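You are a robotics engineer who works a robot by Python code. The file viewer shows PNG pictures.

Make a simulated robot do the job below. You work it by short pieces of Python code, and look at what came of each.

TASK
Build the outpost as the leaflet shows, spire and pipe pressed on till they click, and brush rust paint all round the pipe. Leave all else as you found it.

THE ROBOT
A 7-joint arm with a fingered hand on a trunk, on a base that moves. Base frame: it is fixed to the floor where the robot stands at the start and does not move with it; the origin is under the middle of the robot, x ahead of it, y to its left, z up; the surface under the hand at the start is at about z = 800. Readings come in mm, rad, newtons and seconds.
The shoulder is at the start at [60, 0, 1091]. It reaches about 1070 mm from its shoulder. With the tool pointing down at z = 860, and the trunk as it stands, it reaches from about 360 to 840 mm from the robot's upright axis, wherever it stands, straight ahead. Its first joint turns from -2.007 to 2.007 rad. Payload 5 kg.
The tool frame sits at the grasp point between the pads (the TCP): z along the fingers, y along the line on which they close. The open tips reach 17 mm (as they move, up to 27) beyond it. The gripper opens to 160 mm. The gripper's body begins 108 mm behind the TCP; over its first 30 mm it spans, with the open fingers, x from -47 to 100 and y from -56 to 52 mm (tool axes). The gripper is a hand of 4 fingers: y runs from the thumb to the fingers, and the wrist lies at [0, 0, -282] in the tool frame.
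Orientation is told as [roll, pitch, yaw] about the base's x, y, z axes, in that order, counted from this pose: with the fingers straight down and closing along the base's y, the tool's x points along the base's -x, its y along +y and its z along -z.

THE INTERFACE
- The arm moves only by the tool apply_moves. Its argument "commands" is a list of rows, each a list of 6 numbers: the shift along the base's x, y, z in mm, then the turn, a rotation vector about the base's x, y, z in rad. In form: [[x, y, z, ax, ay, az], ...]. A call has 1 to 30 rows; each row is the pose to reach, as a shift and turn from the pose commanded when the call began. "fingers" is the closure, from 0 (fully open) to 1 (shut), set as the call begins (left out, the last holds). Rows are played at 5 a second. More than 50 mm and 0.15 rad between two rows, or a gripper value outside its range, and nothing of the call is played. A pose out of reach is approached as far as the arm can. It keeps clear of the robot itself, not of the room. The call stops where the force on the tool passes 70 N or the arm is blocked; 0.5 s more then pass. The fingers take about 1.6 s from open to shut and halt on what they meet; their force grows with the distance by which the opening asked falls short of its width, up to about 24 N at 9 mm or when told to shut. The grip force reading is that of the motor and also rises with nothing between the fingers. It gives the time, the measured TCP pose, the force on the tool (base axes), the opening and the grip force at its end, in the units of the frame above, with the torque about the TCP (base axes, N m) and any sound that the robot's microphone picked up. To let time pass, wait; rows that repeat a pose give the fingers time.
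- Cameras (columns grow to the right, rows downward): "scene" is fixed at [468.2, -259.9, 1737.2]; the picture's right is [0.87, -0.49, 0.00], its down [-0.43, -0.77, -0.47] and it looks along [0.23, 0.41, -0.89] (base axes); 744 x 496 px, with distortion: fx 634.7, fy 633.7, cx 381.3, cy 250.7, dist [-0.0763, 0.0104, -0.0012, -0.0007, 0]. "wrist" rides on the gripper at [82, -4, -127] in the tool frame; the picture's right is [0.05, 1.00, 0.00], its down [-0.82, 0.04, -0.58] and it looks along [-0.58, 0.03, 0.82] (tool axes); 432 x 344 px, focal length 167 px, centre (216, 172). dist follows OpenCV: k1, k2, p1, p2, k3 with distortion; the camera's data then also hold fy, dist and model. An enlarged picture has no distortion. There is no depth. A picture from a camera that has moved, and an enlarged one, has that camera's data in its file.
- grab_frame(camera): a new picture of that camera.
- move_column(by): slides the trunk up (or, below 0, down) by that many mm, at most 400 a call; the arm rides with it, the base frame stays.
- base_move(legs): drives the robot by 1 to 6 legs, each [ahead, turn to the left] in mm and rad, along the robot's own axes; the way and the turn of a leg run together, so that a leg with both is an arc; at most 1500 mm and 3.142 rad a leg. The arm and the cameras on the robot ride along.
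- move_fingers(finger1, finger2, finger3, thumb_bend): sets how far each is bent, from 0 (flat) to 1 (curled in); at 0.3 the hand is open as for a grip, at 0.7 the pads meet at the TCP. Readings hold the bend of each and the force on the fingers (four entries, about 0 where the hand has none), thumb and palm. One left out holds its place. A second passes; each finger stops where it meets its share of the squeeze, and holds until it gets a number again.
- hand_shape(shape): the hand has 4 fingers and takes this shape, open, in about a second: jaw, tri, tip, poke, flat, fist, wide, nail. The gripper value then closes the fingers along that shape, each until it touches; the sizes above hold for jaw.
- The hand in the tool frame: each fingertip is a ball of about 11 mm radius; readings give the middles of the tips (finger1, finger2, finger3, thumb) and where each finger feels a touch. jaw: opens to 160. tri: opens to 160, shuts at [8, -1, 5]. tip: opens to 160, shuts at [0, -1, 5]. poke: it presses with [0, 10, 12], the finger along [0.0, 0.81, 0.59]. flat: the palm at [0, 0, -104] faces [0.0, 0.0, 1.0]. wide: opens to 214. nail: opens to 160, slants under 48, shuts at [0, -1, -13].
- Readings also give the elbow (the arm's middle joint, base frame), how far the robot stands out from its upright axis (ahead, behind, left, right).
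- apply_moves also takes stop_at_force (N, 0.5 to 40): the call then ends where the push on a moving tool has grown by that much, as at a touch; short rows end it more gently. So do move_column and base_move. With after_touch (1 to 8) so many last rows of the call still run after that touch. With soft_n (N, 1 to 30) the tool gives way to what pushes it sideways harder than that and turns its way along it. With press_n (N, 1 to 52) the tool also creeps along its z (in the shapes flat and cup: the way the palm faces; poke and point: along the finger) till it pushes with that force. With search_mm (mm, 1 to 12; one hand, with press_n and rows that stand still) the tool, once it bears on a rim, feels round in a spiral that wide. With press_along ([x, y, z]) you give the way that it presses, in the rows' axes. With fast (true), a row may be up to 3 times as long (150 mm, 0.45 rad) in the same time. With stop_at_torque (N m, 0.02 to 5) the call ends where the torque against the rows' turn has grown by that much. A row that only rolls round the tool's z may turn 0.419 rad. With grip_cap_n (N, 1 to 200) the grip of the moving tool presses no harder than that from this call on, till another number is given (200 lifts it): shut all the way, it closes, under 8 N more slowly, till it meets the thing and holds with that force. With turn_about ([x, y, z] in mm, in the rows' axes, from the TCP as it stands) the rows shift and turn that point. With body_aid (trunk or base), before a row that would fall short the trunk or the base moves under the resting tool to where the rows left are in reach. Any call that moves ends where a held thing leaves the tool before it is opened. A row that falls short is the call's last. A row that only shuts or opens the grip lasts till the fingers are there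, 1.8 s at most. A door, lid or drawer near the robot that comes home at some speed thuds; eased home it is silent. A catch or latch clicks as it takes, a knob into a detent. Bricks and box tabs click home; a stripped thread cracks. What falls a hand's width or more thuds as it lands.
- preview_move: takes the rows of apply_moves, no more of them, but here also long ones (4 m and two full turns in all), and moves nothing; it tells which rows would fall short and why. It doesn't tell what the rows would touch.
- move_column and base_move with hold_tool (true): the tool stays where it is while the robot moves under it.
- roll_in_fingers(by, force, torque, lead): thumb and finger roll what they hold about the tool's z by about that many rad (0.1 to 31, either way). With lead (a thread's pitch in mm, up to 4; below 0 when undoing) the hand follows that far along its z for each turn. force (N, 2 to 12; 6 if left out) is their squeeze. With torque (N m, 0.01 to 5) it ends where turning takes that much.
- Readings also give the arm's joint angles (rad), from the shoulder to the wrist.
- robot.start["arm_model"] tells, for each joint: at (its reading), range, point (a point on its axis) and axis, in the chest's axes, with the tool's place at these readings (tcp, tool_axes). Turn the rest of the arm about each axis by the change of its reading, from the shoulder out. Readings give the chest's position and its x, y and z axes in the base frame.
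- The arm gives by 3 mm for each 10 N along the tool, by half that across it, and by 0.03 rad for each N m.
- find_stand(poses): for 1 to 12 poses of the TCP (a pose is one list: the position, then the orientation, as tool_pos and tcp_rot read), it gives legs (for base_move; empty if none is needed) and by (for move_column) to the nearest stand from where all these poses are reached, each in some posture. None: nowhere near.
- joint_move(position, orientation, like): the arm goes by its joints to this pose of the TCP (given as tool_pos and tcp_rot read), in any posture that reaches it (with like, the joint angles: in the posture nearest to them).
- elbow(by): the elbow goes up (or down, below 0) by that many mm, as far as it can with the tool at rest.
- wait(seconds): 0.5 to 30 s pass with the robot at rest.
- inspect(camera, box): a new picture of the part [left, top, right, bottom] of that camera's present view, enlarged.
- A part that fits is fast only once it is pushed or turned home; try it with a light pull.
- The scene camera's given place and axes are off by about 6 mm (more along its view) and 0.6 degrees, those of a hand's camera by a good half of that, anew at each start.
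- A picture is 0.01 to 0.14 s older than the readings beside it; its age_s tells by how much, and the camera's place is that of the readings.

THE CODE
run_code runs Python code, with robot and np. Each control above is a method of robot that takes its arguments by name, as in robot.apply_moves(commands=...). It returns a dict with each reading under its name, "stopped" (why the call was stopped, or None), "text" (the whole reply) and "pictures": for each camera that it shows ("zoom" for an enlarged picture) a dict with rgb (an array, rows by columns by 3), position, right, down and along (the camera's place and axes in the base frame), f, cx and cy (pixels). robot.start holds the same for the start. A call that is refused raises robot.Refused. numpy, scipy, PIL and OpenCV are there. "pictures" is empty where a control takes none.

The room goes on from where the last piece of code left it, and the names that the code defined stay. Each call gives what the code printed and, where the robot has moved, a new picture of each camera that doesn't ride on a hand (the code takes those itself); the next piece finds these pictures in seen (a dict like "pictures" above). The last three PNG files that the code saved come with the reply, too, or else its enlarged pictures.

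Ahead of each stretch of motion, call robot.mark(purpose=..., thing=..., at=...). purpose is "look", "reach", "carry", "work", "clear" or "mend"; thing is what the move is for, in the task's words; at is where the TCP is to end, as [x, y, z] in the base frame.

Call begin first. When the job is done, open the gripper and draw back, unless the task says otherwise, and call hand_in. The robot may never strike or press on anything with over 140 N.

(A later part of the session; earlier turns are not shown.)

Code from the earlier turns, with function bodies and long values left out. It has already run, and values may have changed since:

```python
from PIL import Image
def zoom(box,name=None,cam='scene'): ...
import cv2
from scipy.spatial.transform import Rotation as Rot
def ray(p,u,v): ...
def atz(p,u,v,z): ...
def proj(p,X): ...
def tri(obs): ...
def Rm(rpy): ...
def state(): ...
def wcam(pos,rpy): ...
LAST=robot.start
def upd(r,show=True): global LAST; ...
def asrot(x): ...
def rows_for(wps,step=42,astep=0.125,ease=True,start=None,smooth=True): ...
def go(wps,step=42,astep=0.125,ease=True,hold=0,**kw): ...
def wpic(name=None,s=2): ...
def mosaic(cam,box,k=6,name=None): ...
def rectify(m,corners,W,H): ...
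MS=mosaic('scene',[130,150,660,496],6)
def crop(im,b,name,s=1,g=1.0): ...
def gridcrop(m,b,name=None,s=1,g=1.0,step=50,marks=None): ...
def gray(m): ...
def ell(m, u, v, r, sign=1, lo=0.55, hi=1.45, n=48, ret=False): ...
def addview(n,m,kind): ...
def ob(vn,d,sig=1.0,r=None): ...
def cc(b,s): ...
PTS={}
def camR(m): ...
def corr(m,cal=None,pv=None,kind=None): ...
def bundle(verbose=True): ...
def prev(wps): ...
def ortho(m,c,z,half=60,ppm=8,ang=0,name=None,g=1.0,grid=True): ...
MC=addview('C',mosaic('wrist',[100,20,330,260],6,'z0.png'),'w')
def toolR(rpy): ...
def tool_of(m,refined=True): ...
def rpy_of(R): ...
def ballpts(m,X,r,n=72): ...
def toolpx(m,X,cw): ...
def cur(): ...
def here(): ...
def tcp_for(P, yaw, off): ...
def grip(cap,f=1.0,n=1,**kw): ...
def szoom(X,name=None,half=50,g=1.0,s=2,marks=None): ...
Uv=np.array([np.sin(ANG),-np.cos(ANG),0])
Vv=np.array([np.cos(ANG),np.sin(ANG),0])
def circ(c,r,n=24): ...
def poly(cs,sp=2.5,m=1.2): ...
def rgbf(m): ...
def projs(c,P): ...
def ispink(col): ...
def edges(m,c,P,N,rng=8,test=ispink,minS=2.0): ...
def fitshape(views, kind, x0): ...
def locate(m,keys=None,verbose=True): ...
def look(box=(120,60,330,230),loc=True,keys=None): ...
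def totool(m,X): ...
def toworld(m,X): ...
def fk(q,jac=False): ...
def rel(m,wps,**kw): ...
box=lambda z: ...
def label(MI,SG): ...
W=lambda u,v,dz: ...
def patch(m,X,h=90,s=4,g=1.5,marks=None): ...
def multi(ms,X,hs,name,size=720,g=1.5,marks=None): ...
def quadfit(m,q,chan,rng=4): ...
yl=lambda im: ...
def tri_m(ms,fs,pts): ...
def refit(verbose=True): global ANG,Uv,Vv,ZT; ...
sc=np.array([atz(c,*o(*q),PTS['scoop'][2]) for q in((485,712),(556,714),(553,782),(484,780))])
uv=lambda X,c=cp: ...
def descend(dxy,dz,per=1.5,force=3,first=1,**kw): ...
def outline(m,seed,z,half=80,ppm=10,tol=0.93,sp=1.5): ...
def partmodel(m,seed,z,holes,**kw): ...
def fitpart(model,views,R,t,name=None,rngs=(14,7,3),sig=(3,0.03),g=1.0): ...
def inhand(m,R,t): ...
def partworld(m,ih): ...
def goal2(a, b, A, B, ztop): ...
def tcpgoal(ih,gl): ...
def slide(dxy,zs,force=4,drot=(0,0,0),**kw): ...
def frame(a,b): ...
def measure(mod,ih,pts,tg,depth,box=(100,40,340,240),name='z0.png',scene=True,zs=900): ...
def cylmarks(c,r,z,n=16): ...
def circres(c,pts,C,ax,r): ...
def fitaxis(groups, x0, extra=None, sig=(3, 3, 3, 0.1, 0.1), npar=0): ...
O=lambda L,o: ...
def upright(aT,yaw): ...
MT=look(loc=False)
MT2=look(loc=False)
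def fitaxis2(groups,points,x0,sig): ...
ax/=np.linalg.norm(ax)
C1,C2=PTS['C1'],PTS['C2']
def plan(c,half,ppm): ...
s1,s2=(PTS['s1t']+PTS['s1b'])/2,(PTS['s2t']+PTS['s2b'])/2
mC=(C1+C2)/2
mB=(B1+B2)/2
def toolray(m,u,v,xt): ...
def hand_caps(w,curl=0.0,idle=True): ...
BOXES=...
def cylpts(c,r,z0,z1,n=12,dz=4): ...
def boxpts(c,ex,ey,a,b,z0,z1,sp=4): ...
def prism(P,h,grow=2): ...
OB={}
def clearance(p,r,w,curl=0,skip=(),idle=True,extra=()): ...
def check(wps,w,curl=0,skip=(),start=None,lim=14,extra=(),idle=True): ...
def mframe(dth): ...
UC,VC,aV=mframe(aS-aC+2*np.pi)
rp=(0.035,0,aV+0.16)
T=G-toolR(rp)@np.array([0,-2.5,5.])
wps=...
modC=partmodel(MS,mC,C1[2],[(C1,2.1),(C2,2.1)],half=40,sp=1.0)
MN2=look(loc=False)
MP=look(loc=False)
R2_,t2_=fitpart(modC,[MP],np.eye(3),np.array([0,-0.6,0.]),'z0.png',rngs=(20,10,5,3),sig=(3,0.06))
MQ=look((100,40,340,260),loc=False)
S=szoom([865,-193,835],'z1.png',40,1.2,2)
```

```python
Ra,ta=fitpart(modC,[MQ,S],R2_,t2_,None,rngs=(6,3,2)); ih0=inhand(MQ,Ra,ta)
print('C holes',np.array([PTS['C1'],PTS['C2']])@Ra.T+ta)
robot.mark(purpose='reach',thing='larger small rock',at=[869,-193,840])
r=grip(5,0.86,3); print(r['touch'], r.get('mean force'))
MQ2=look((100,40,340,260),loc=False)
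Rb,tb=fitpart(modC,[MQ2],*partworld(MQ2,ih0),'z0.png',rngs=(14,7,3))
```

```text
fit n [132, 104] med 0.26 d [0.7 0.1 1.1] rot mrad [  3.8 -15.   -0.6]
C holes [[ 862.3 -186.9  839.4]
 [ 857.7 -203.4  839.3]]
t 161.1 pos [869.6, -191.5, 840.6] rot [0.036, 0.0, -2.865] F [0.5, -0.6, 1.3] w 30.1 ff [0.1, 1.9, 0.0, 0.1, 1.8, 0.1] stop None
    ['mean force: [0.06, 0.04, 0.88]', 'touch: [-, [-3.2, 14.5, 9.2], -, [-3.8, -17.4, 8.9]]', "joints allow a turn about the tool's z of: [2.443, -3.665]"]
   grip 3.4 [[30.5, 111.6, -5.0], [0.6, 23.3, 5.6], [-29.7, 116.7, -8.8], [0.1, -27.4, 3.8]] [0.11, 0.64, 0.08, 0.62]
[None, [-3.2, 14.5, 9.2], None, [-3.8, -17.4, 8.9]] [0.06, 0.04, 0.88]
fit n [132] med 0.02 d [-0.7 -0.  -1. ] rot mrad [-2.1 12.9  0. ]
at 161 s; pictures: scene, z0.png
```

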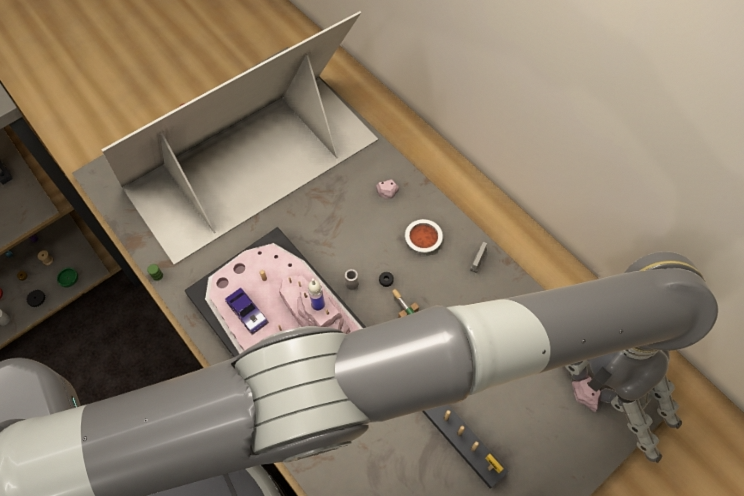

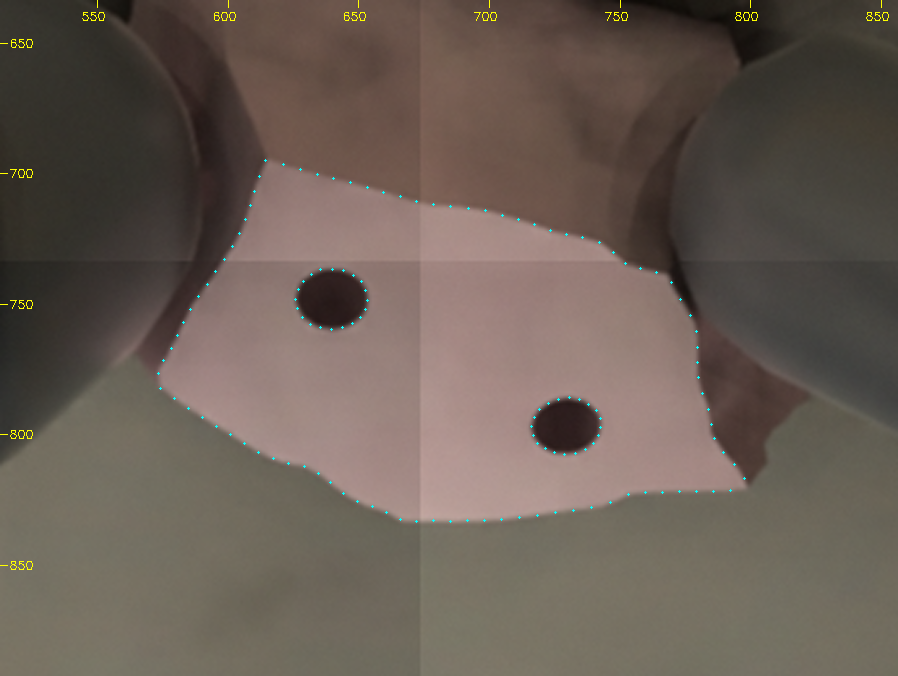

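```python
ihb=inhand(MQ2,Rb,tb)
robot.mark(purpose='carry',thing='larger small rock',at=[869,-193,850])
r=upd(robot.apply_moves(commands=[[0,0,3,0,0,0],[0,0,6.5,0,0,0],[0,0,10,0,0,0]])); print(r['fingertips'],r['touch'])
MQ3=look((100,40,340,260),loc=False)
Rc,tc=fitpart(modC,[MQ3],*partworld(MQ3,ihb),'z0.png',rngs=(20,14,7,3))
gridcrop(MQ3,[300,400,1100,1000],'z1.png',1.2,1.3);
```

```text
t 162.2 pos [870.0, -193.4, 843.4] rot [0.036, 0.0, -2.865] F [0.0, -0.2, -0.2] w 20.9 ff [0.0, 0.0, 0.1, 0.1, 0.0, 0.1] stop stopped in row 3: the held thing left the tool; the commanded pose is now the measured one
    ["joints allow a turn about the tool's z of: [2.443, -3.665]", 'stopped in row 3: the held thing left the tool; the commanded pose is now the measured one']
Traceback (most recent call last):
  File "code95", line 4, in <module>
    r=upd(robot.apply_moves(commands=[[0,0,3,0,0,0],[0,0,6.5,0,0,0],[0,0,10,0,0,0]])); print(r['fingertips'],r['touch'])
                                                                                                             ~^^^^^^^^^
KeyError: 'touch'
at 162 s; pictures: scene
```

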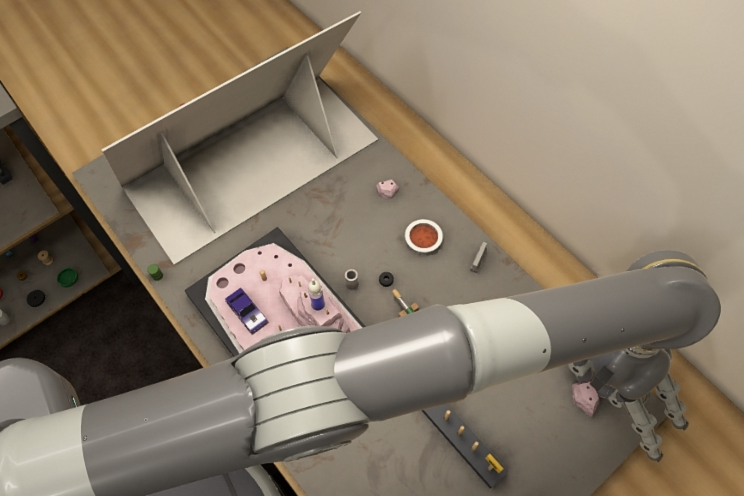

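```python
print(LAST['text'])
MQ3=look((100,40,340,290),loc=False); S=szoom([860,-195,835],'z1.png',40,1.2,2)
gridcrop(MQ3,[300,400,1100,1200],'z0.png',1.2,1.3);
```

```text
clock: 162.2
tool_pos: [870.0, -193.4, 843.4]
tcp_rot: [0.036, 0.0, -2.865]
force: [0.0, -0.2, -0.2]
torque: [0.0, -0.06, 0.0]
width: 20.9
grip_force: 5.1
shape: tip
bend: [0.05, 0.68, 0.06, 0.64]
finger forces: [0.0, 0.0, 0.1, 0.1, 0.0, 0.1]
fingertips: [[30.1, 121.6, -11.3], [0.0, 15.5, 5.2], [-30.3, 118.9, -10.3], [0.2, -23.0, 3.0]]
joint angles: [0.295, 1.204, 0.169, 0.646, -0.644, 1.525, 0.667]
elbow: [488.5, -102.7, 1193.4]
joints allow a turn about the tool's z of: [2.443, -3.665]
trunk travel left (down, up): [-700.0, 290.0]
robot x, y, heading: [64.3, -3.2, -0.008]
stands out: [907.0, 302.0, 345.0, 345.0]
chest position: [65.4, 0.7, 1092.2]
chest axes: [[1.0, 0.0001, 0.0], [-0.0001, 1.0, 0.0], [0.0, 0.0, 1.0]]
stopped in row 3: the held thing left the tool; the commanded pose is now the measured one
at 162 s; pictures: z1.png, z0.png
```

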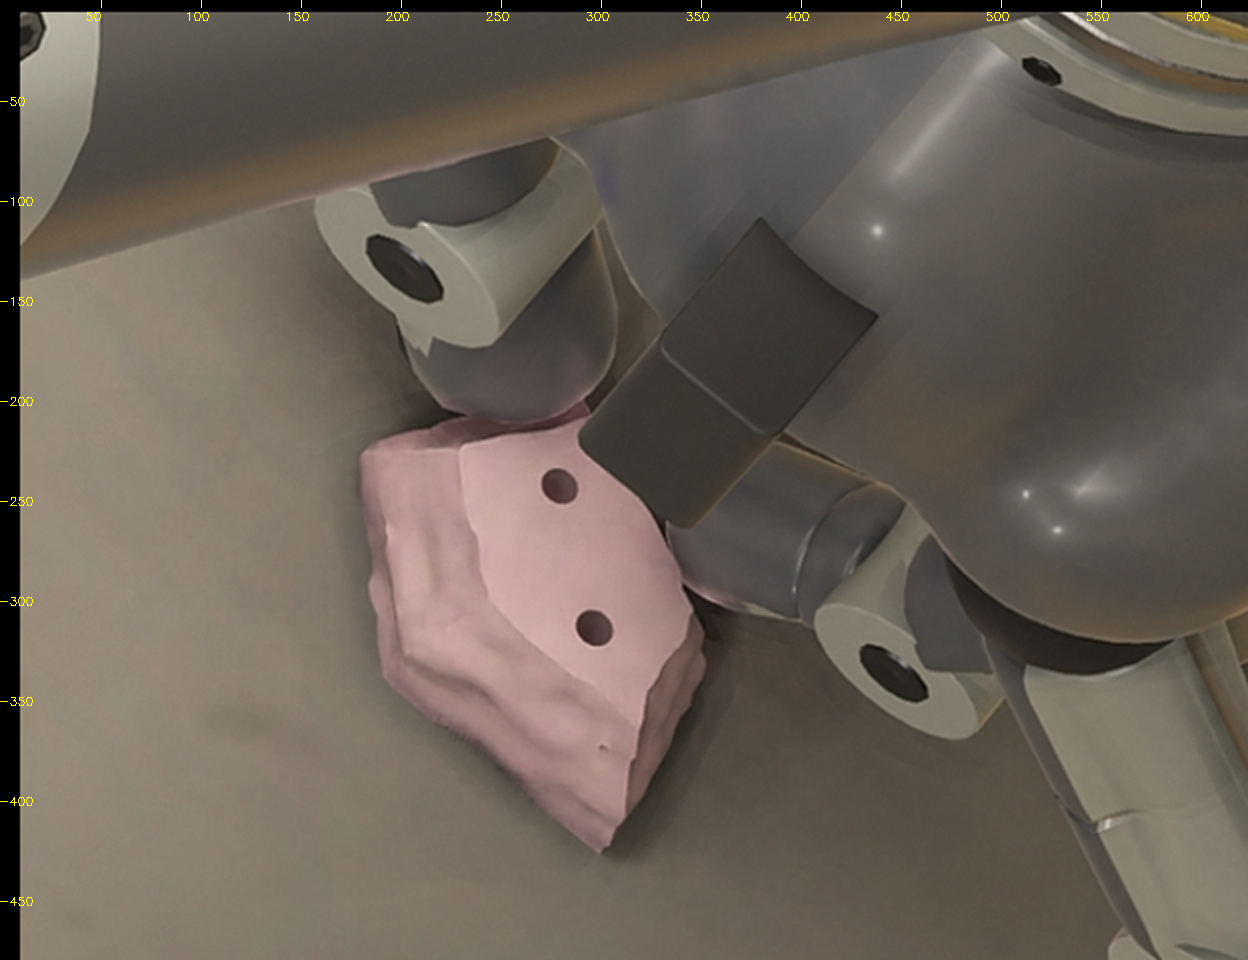

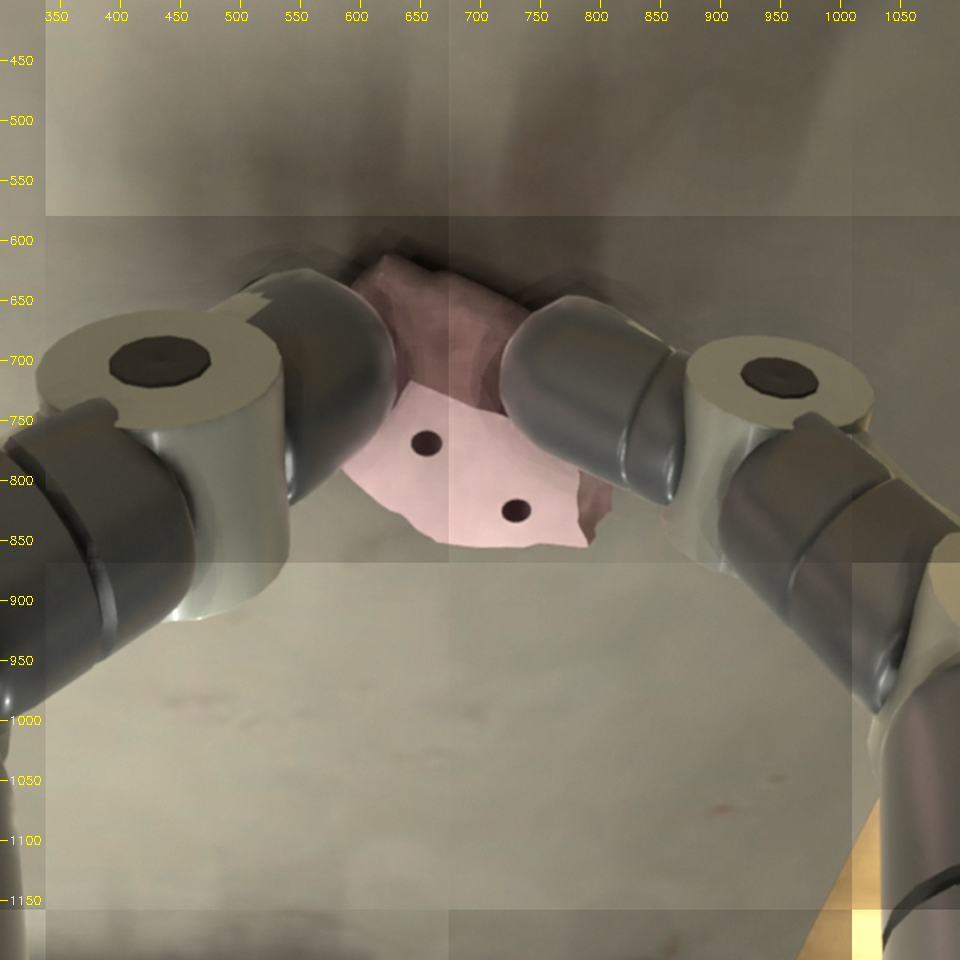

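```python
C12=np.array([PTS['C1'],PTS['C2']])
cm=corr(MQ3); o=cc([300,400],1.2)
a=atz(cm,*o(426,443),839.3); b=atz(cm,*o(516,510),839.3); print(a,b)
Rg,tg_=goal2(C12[0],C12[1],a,b,839.3)
Rc,tc=fitpart(modC,[MQ3,S],Rg,tg_,'z0.png',rngs=(8,4,2))
print('holes',C12@Rc.T+tc, 'rot',Rot.from_matrix(Rc).as_rotvec())
print(mC,UC,VC)
import matplotlib; matplotlib.use('Agg'); import matplotlib.pyplot as plt
s1=np.array([508.8,100.5,855.2]); s2=np.array([505.8,83.8,855.2]); sm=(s1+s2)/2
fig,ax=plt.subplots(figsize=(11,9))
for n in ['slab','rockD','rockA','tower','dowels','edow','sdow','tpost','peg','car']:
    P=OB[n]; Q=np.c_[(P-sm)@Uv,(P-sm)@Vv]; sc=ax.scatter(Q[:,0],Q[:,1],c=P[:,2],s=5,vmin=855,vmax=930,cmap='jet'); print(n,P[:,2].min().round(),P[:,2].max().round())
belt=np.array([(0.3,19.3),(25.5,7.5),(20.7,-17.5),(-16.5,-14),(-28.3,6.5),(0.3,19.3)]); ax.plot(*belt.T,'k')
T=modC[0]; ax.plot((T-mC)@UC,(T-mC)@VC,'m.',ms=2)
ax.set_aspect('equal'); ax.grid(); plt.colorbar(sc); plt.savefig('z1.png',dpi=100); plt.close()
```

```text
[ 857.5 -191.9  839.3] [ 850.5 -207.4  839.3]
fit n [123, 121] med 0.25 d [0.  0.1 0.1] rot mrad [-1.5 -3.6 -3.4]
holes [[ 857.6 -191.8  839.4]
 [ 850.5 -207.3  839.4]] rot [-0.  -0.  -0.2]
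[ 862.5 -195.3  839.3] [-0.1  1.   0. ] [-1.  -0.1  0. ]
Traceback (most recent call last):
  File "code97", line 9, in <module>
    import matplotlib; matplotlib.use('Agg'); import matplotlib.pyplot as plt
    ^^^^^^^^^^^^^^^^^
ModuleNotFoundError: No module named 'matplotlib'
at 162 s; pictures: z0.png
```

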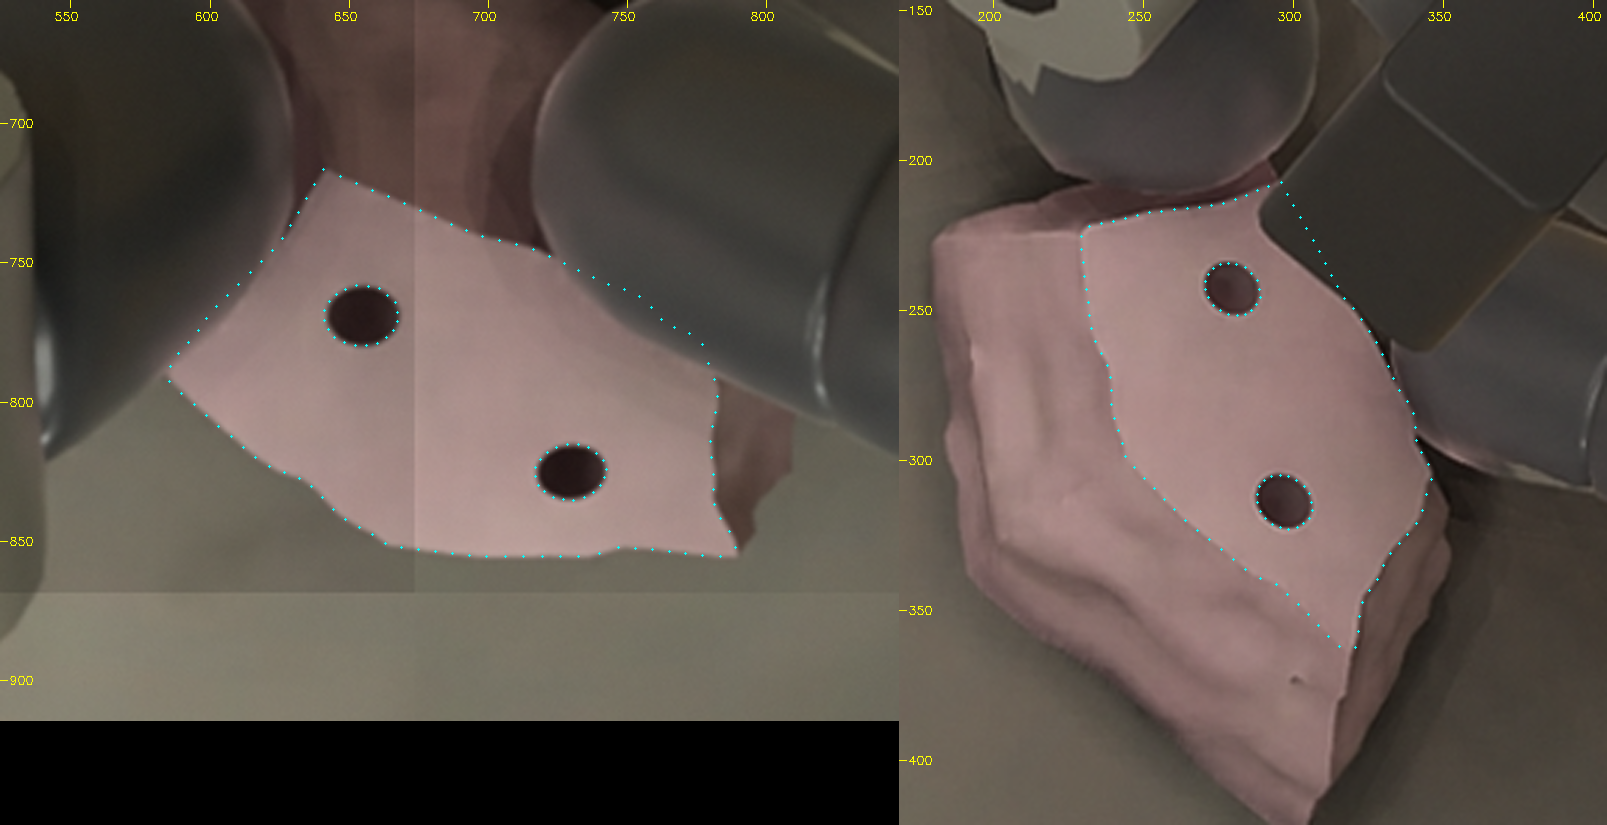

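```python
s1=np.array([508.8,100.5,855.2]); s2=np.array([505.8,83.8,855.2]); sm=(s1+s2)/2
def planim(c,half=80,ppm=6,names=None):
    N=int(2*half*ppm); im=np.full((N,N,3),255,np.uint8); px=lambda u,v:(int(round((half+u)*ppm)),int(round((half-v)*ppm)))
    for a in range(-half//10*10,half+1,10):
        col=(150,150,150) if a==0 else (225,225,225)
        cv2.line(im,px(a,-half),px(a,half),col,1); cv2.line(im,px(-half,a),px(half,a),col,1)
        cv2.putText(im,str(a),px(a,-half+1),0,0.35,(0,0,0),1); cv2.putText(im,str(a),px(-half,a),0,0.35,(0,0,0),1)
    P=np.vstack([OB[n] for n in (names or OB) if n not in('base','plinth')]); P=P[np.argsort(P[:,2])]
    cols=cv2.applyColorMap(np.clip((P[:,2]-855)/75*255,0,255).astype(np.uint8)[:,None],cv2.COLORMAP_JET)[:,0,::-1]
    for X,cl in zip(P,cols): cv2.circle(im,px((X-c)@Uv,(X-c)@Vv),2,tuple(int(k) for k in cl),-1)
    return im,px
im,px=planim(sm)
belt=np.array([(0.3,19.3),(25.5,7.5),(20.7,-17.5),(-16.5,-14),(-28.3,6.5)])
cv2.polylines(im,[np.array([px(*q) for q in belt])],True,(0,0,0),1)
for X in modC[0]: cv2.circle(im,px((X-mC)@UC,(X-mC)@VC),1,(255,0,255),-1)
Image.fromarray(im).save('z1.png')
for n in ['slab','rockD','rockA','tower','dowels','edow','sdow','tpost','peg','car']: print(n,OB[n][:,2].min().round(),OB[n][:,2].max().round())
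print(BOXES)
Image.fromarray(plan(np.array([0,0]),130,4)).save('z0.png') if False else None
S=szoom([530,100,870],'z0.png',45,1.2,1.8)
```

```text
slab 855.0 876.0
rockD 875.0 896.0
rockA 895.0 912.0
tower 911.0 990.0
dowels 911.0 923.0
edow 875.0 890.0
sdow 855.0 872.0
tpost 855.0 879.0
peg 855.0 863.0
car 855.0 870.0
[('body', array([ -50.,  -56., -167.]), array([  50.,   52., -104.])), ('cam', array([  50.,  -22., -160.]), array([ 100.,   14., -110.]))]
at 162 s; pictures: z1.png, z0.png
```

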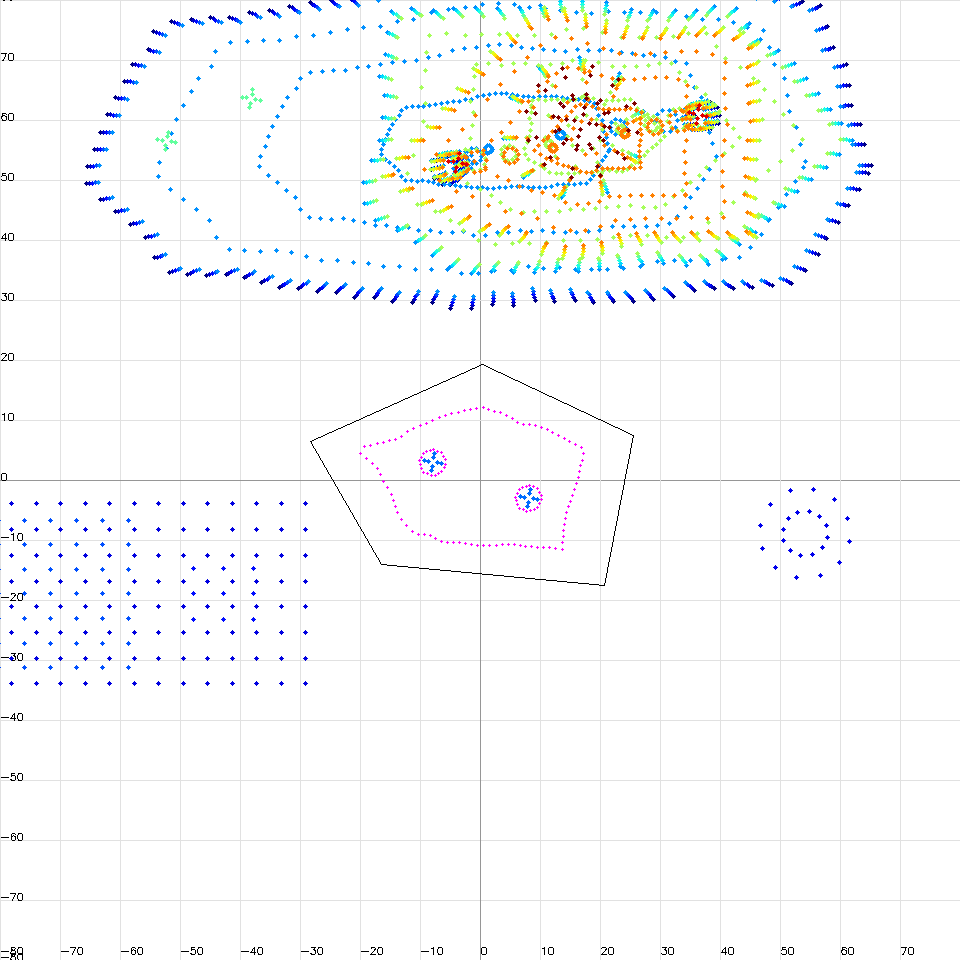

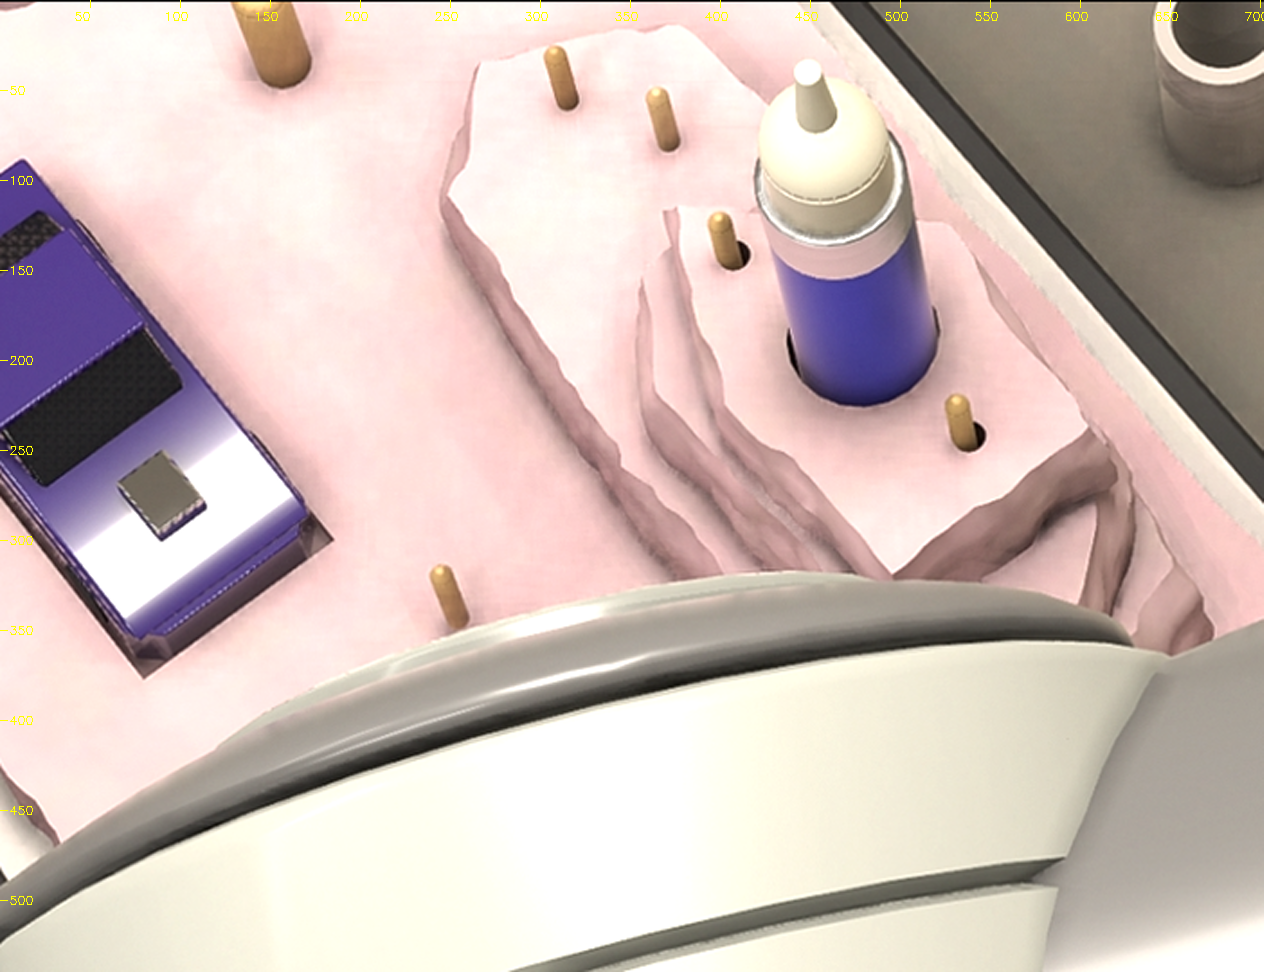

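```python
ms=[(k,v) for k,v in globals().items() if isinstance(v,dict) and 'rgb' in v and 'kind' in v and k[0] in 'MS' and k!='m']
out=[]
for k,m in ms:
    c=corr(m); X=mC-[0,0,13]; d=X-c['position']; z=d@c['along']
    if z<=0: continue
    u,v=proj(c,X); H,W=m['rgb'].shape[:2]
    if 0<u<W and 0<v<H: print(k,'dist %.0f'%np.linalg.norm(d),'elev %.0f'%np.degrees(np.arcsin(-d[2]/np.linalg.norm(d))),'az %.0f'%np.degrees(np.arctan2(d[1],d[0])),'px/mm %.1f'%(c['f']/z),round(u),round(v))
print('B')
for k,m in ms:
    c=corr(m); X=mB-[0,0,10]; d=X-c['position']; z=d@c['along']
    if z<=0: continue
    u,v=proj(c,X); H,W=m['rgb'].shape[:2]
    if 0<u<W and 0<v<H: print(k,'dist %.0f'%np.linalg.norm(d),'elev %.0f'%np.degrees(np.arcsin(-d[2]/np.linalg.norm(d))),'az %.0f'%np.degrees(np.arctan2(d[1],d[0])),'px/mm %.1f'%(c['f']/z),round(u),round(v))
gridcrop(MQ3,[500,550,900,900],'z0.png',3,1.8);
```

```text
MA dist 686 elev 33 az -36 px/mm 1.6 374 1172
MB dist 1025 elev 26 az -62 px/mm 1.1 441 1137
MS dist 989 elev 66 az 10 px/mm 4.1 2773 1455
MC dist 659 elev 32 az -48 px/mm 1.7 608 1334
MJ dist 181 elev 68 az -5 px/mm 6.5 142 225
MK dist 156 elev 65 az -3 px/mm 7.6 90 271
MP dist 166 elev 59 az -158 px/mm 6.0 570 597
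MQ dist 166 elev 59 az -158 px/mm 6.0 690 717
MN2 dist 197 elev 64 az -160 px/mm 5.1 549 509
MT dist 249 elev 42 az -32 px/mm 4.2 871 837
MT2 dist 231 elev 37 az -32 px/mm 4.7 915 929
MT3 dist 247 elev 42 az -32 px/mm 4.3 879 837
MU dist 568 elev 30 az -45 px/mm 1.9 985 1120
MT4 dist 247 elev 42 az -32 px/mm 4.3 637 536
MQ2 dist 166 elev 59 az -158 px/mm 6.0 689 717
MQ3 dist 171 elev 60 az -159 px/mm 5.9 682 708
B
MA dist 554 elev 43 az 18 px/mm 2.1 1119 858
MB dist 672 elev 42 az -46 px/mm 1.5 713 816
MS dist 1096 elev 56 az 60 px/mm 3.5 1543 217
MC dist 459 elev 50 az 8 px/mm 2.5 1270 783
SH dist 1096 elev 56 az 60 px/mm 3.5 1105 73
at 162 s; pictures: z0.png
```

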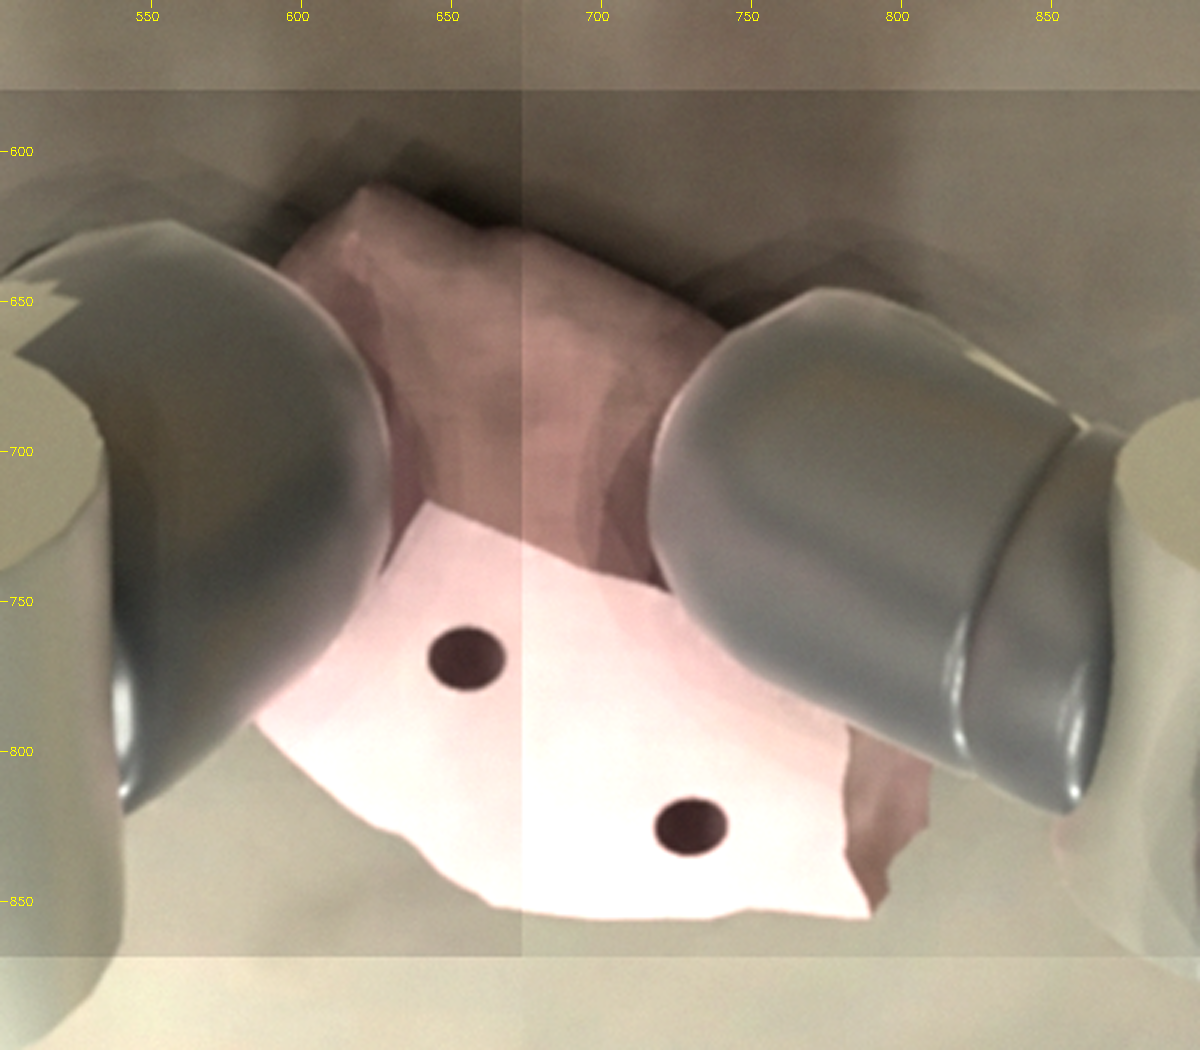

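```python
X=mC-[0,0,13]
Bw=[mC+UC*u+VC*v-[0,0,16] for u,v in belt]; Bb=[mC+UC*u+VC*v-[0,0,26] for u,v in belt]
fs=multi([MT,MT2,MS,MC],X,[150,170,150,60],'z0.png',size=720,g=1.3,marks=Bw+Bb)
fs=multi([MT,MT2,MS,MC],X,[150,170,150,60],'z1.png',size=720,g=1.3)
```

```text
at 162 s; pictures: z0.png, z1.png
```

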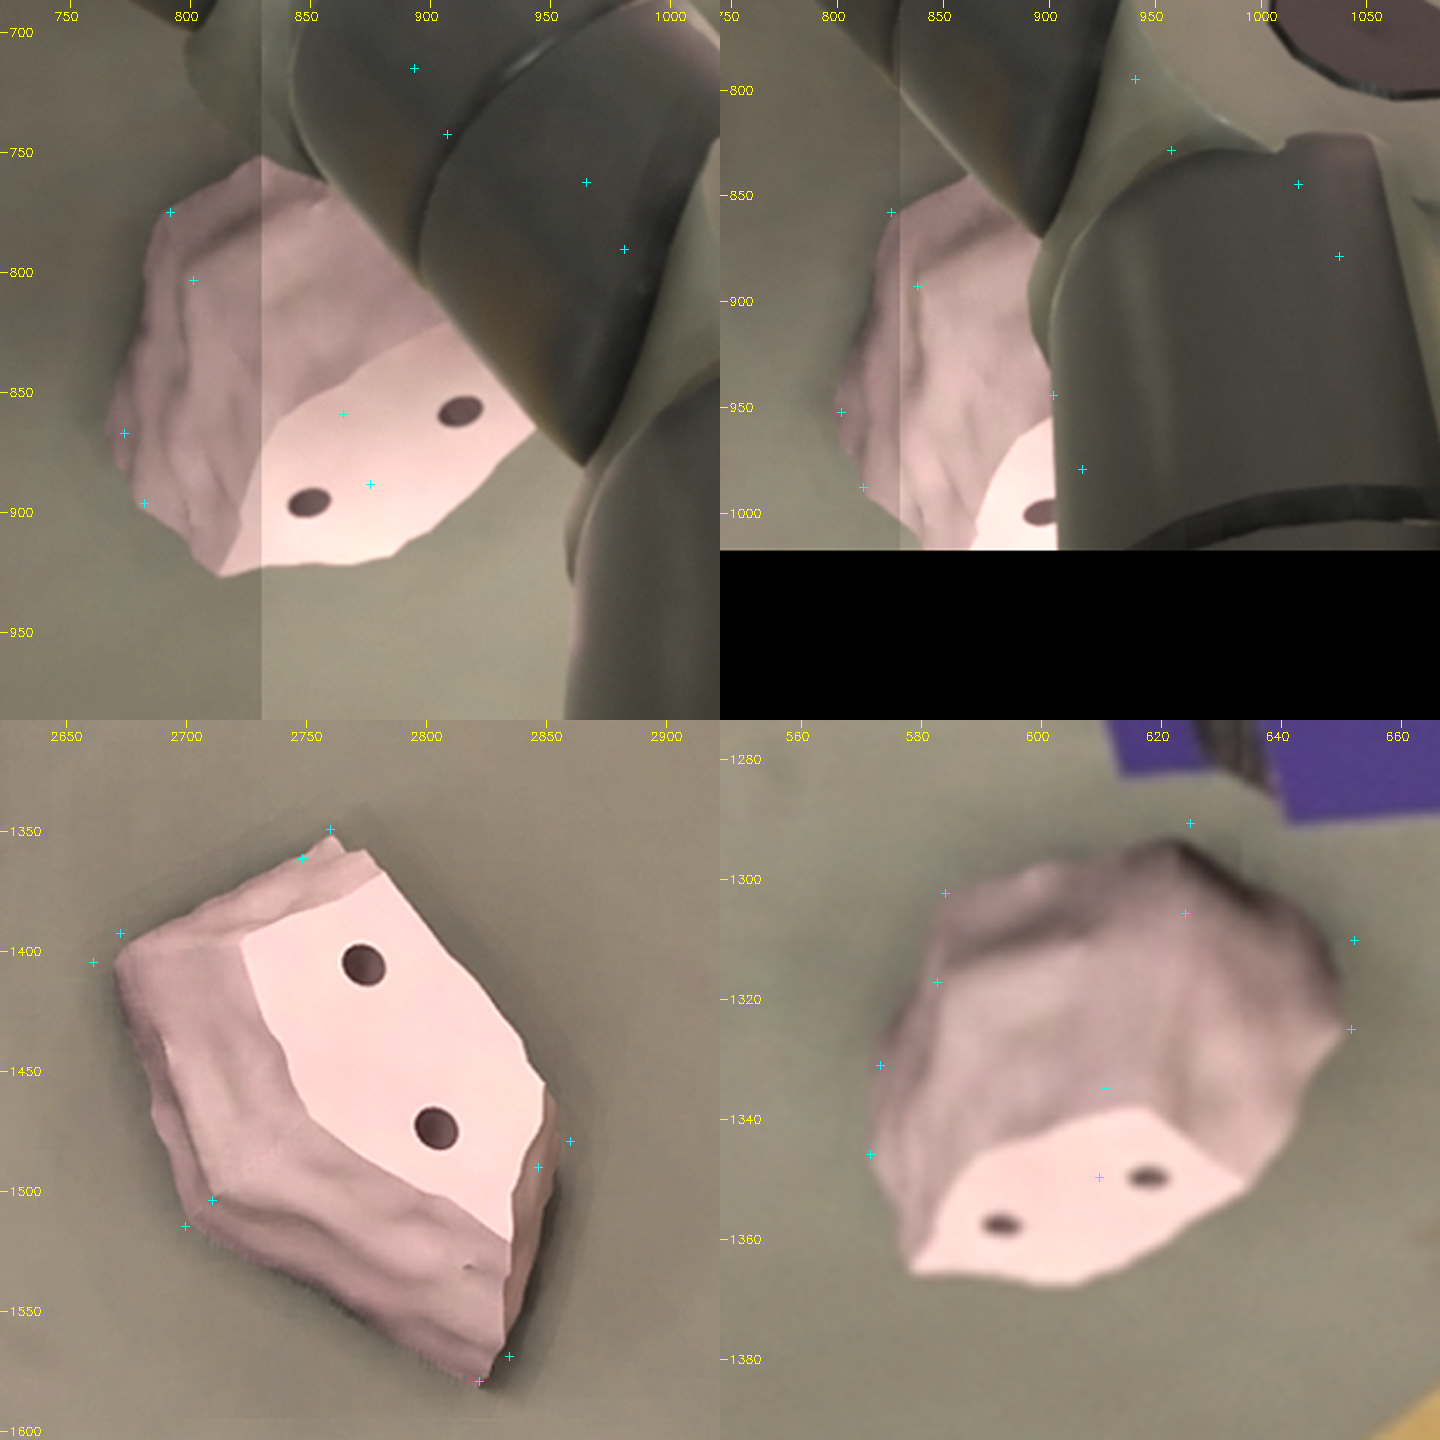

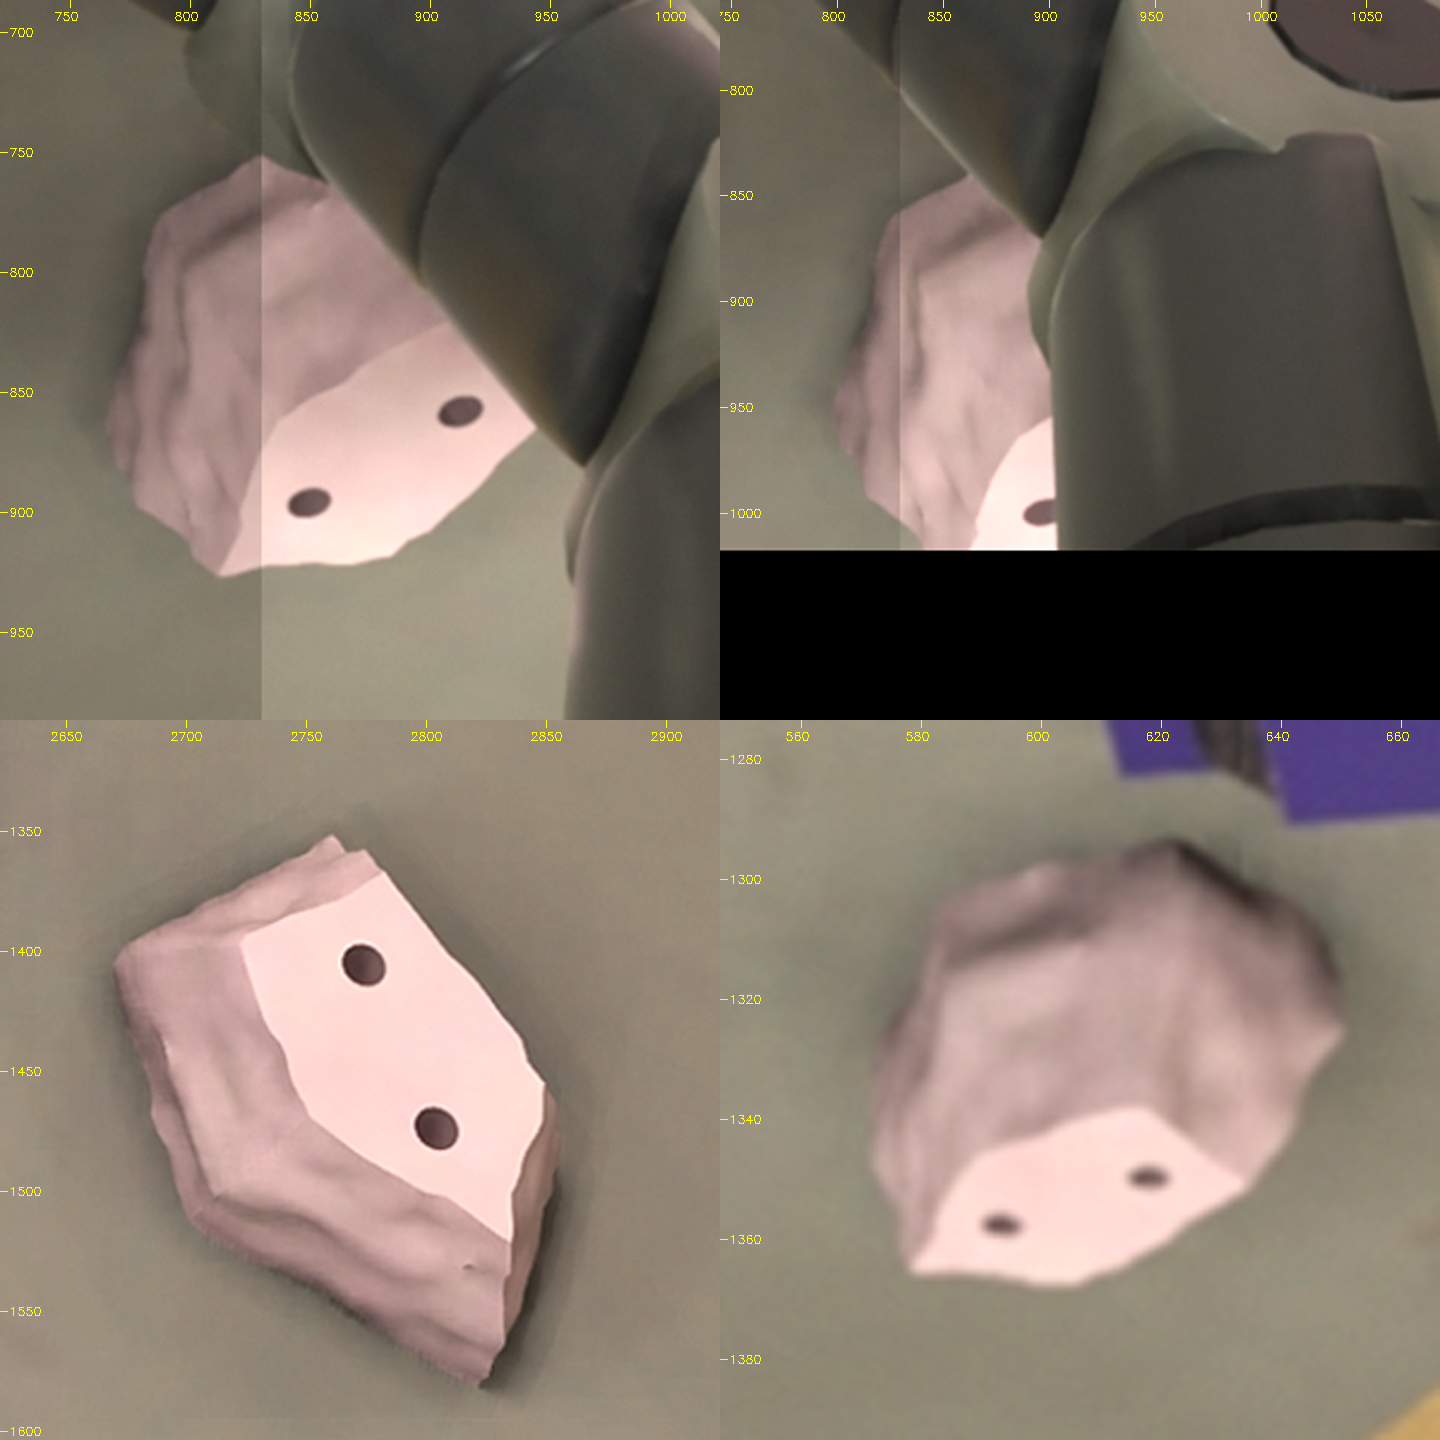

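```python
def toC(Xt,ih): 
    X=ih[0].T@(np.array(Xt)-ih[1]); return np.array([(X-mC)@UC,(X-mC)@VC,X[2]-813.3])
for c,t in (([0.2,24.1,6.2],[-3.1,15.1,8.3]),([0.6,23.3,5.6],[-3.2,14.5,9.2]),([0.1,-27.4,3.8],[-4,-18,9.1]),([0.1,-27.4,3.8],[-3.8,-17.4,8.9])):
    a,b=toC(c,ih0),toC(t,ih0); n=(a-b); print('centre',a,'touch',b,'len %.1f'%np.linalg.norm(n),'az %.0f el %.0f'%(np.degrees(np.arctan2(n[1],n[0])),np.degrees(np.arcsin(n[2]/np.linalg.norm(n)))))
T=np.array([[(X-mC)@UC,(X-mC)@VC] for X in modC[0]]); print(np.round(T[:-40:2],1).tolist())
```

```text
centre [-22.2 -13.5  20.8] touch [-14.   -8.5  18.4] len 9.8 az -149 el 14
centre [-21.3 -13.7  21.3] touch [-13.5  -8.3  17.5] len 10.2 az -145 el 22
centre [28.5 -3.8 21.4] touch [18.3 -1.5 16.5] len 11.5 az -13 el 25
centre [28.5 -3.8 21.4] touch [17.8 -1.8 16.7] len 11.9 az -11 el 23
[[-4.4, -10.3], [-2.4, -10.6], [-0.5, -10.8], [1.6, -10.8], [3.6, -10.6], [5.6, -10.7], [7.6, -11.0], [9.6, -11.1], [11.6, -11.2], [13.6, -11.4], [13.9, -9.3], [14.0, -7.3], [14.4, -5.3], [15.0, -3.4], [15.7, -1.5], [16.3, 0.5], [16.7, 2.4], [17.1, 4.4], [15.8, 6.0], [13.9, 7.0], [12.0, 8.0], [10.1, 8.9], [8.1, 9.3], [6.2, 9.7], [4.4, 10.9], [2.4, 11.6], [0.4, 12.2], [-1.7, 11.8], [-3.7, 11.4], [-5.8, 10.9], [-7.9, 10.0], [-10.0, 9.2], [-12.2, 8.1], [-14.1, 6.9], [-16.2, 6.3], [-18.3, 5.9], [-19.9, 4.5], [-18.0, 2.8], [-16.7, 1.0], [-15.4, -1.2], [-14.5, -3.3], [-13.8, -5.4], [-12.3, -7.4], [-10.3, -8.9], [-8.4, -9.2], [-6.5, -10.2]]
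at 162 s; pictures: none, as the robot has not moved
```

```python
UCn,VCn=Rc@UC,Rc@VC; mCn=Rc@mC+tc
e=0.982*UCn-0.189*VCn; ep=0.189*UCn+0.982*VCn; e[2]=0; ep[2]=0
yawC=np.arctan2(e[0],-e[1]); yawC=yawC-2*np.pi if yawC>0 else yawC
print('yaw',yawC,'check tool y',(-np.sin(yawC),np.cos(yawC)),-e)
def rockpts(m,U,V,belt,top,H,hb,z0):
    out=[]
    for h in np.linspace(0,H,8):
        k=0 if h<hb else (h-hb)/(H-hb); Pp=belt*(1-k)+top*k
        for i in range(len(Pp)):
            for t in np.linspace(0,1,8,endpoint=False):
                q=Pp[i]*(1-t)+Pp[(i+1)%len(Pp)]*t
                for s in ([1] if h<H else [1,.6,.2]): out.append(np.r_[m[:2],0]+U*q[0]*s+V*q[1]*s+[0,0,z0+h])
    return np.array(out)
topC=np.array([(0.4,12.2),(17.1,5),(13.7,-11.4),(-12,-8.6),(-19.9,4.5)])
OB['rockC']=rockpts(mCn,UCn*[1,1,0],VCn*[1,1,0],belt,topC,26,10.5,813.3)
for pitch in (0,-0.06):
    rp=(-0.08,pitch,yawC); Rt=toolR(rp)
    fc=np.r_[(mCn-39.6*e+1.0*ep)[:2],813.3+13]; gC=fc-Rt@np.array([0,33.7,6])
    print('pitch',pitch,'grasp',gC,'thumb h',(gC+Rt@np.array([0,-37.7,4]))[2]-813.3)
    ihp=(Rt.T@Rc,Rt.T@(tc-gC)); glC=goal2(C12[1],C12[0],s1,s2,855.2+26); pP,rP=tcpgoal(ihp,glC); print(' place',pP,rP.as_euler('xyz'))
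    for w,cu in((49,0.7),(60,0.0)):
        print(' ',w,{n:(round(d,1),nm) for n,(d,nm) in clearance(pP,rP,w,cu,skip=('rockC',)).items() if d<12})
    print('  pick',{n:(round(d,1),nm) for n,(d,nm) in clearance(gC,rp,66,0).items() if d<15})
```

```text
yaw -3.401964993301765 check tool y (np.float64(-0.2574403594295316), np.float64(-0.9662941898494442)) [-0.3 -1.  -0. ]
pitch 0 grasp [ 851.4 -205.6  835. ] thumb h 20.6995125620042
 place [508.4  98.6 876.8] [-0.1 -0.  -0. ]
  49 {'tower': (np.float64(7.1), 'body'), 'sdow': (np.float64(9.1), 'thtip'), 'tpost': (np.float64(8.8), 'idle-30'), 'peg': (np.float64(8.1), 'thtip'), 'car': (np.float64(2.9), 'f2tip'), 'base': (np.float64(2.1), 'f2tip')}
  60 {'tower': (np.float64(7.1), 'body'), 'peg': (np.float64(4.5), 'thtip'), 'car': (np.float64(3.7), 'f2tip'), 'base': (np.float64(1.8), 'f2tip')}
  pick {'rockC': (np.float64(6.9), 'thtip')}
pitch -0.06 grasp [ 851.9 -205.7  835. ] thumb h 20.68565759663045
 place [507.9  98.6 876.8] [-0.1 -0.1 -0. ]
  49 {'sdow': (np.float64(9.0), 'thtip'), 'tpost': (np.float64(8.8), 'idle-30'), 'peg': (np.float64(8.1), 'thtip'), 'car': (np.float64(2.9), 'f2tip'), 'base': (np.float64(2.1), 'f2tip')}
  60 {'peg': (np.float64(4.5), 'thtip'), 'car': (np.float64(3.8), 'f2tip'), 'base': (np.float64(1.8), 'f2tip')}
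  pick {'rockC': (np.float64(6.8), 'thtip')}
at 162 s; pictures: none, as the robot has not moved
```

```python
rpC=(-0.08,-0.03,yawC); Rt=toolR(rpC); gC=fc-Rt@np.array([0,33.7,6])
p0,r0=here()
wps=[(p0+[0,0,4],None),(gC+[0,0,8],rpC),(gC+[0,0,5],rpC)]
check(wps[1:],66,0,start=(p0+[0,0,4],r0))
rows=[[0,0,2,0,0,0],[0,0,4,0,0,0]]+[[a[0],a[1],a[2]+4]+a[3:] for a in rows_for(wps[1:],8,0.11,start=(p0+[0,0,4],r0))]
rows.append(rows[-1]); print(len(rows)); print(robot.preview_move(commands=rows)['text'].split('\n')[0])
robot.mark(purpose='mend',thing='larger small rock',at=[float(x) for x in gC])
r=upd(robot.apply_moves(commands=rows,fingers=1-66/160,grip_cap_n=200)); print(r['fingertips'])
MR=look((100,40,340,260),loc=False); S=szoom(mCn,None,34)
# rock pose in this picture (wrist only, level on the mat)
Rw,tw=fitpart(modC,[MR],Rc,tc,'z0.png',rngs=(14,7,3),sig=(3,0.005))
gridcrop(MR,[300,400,1150,1000],'z1.png',1.3,1.3);
ihw=inhand(MR,Rw,tw)
def Ctool(u,v,h,ih): return ih[0]@(np.r_[(mC+UC*u+VC*v)[:2],813.3+h])+ih[1]
print('P5 belt in tool',Ctool(-28.2,6.4,10.5,ihw),'F23 contact',Ctool(20.3,-2.9,15.3,ihw))
```

```text
here [ 870.2 -193.3  844.5] [0.0369, -0.0012, -2.8633]
clear: {'rockC': (9.1, 'thtip', [852, -206, 840])}
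10
every row is in reach
t 164.8 pos [851.1, -203.9, 839.3] rot [-0.078, -0.028, 2.881] F [-0.5, 0.2, 0.2] w 65.6 ff [0.0, 0.0, 0.0, 0.1, 0.0, 0.0] stop None
    ["joints allow a turn about the tool's z of: [2.094, -4.189]"]
[[30.0, 124.6, -15.4], [0.0, 43.0, 5.8], [-29.9, 123.8, -15.6], [0.3, -45.7, 4.5]]
fit n [132] med 0.23 d [0.  0.1 0.4] rot mrad [0.2 1.5 0.3]
P5 belt in tool [ 1.  23.6 14.6] F23 contact [  0.8 -26.   13.6]
at 165 s; pictures: scene, z0.png, z1.png
```

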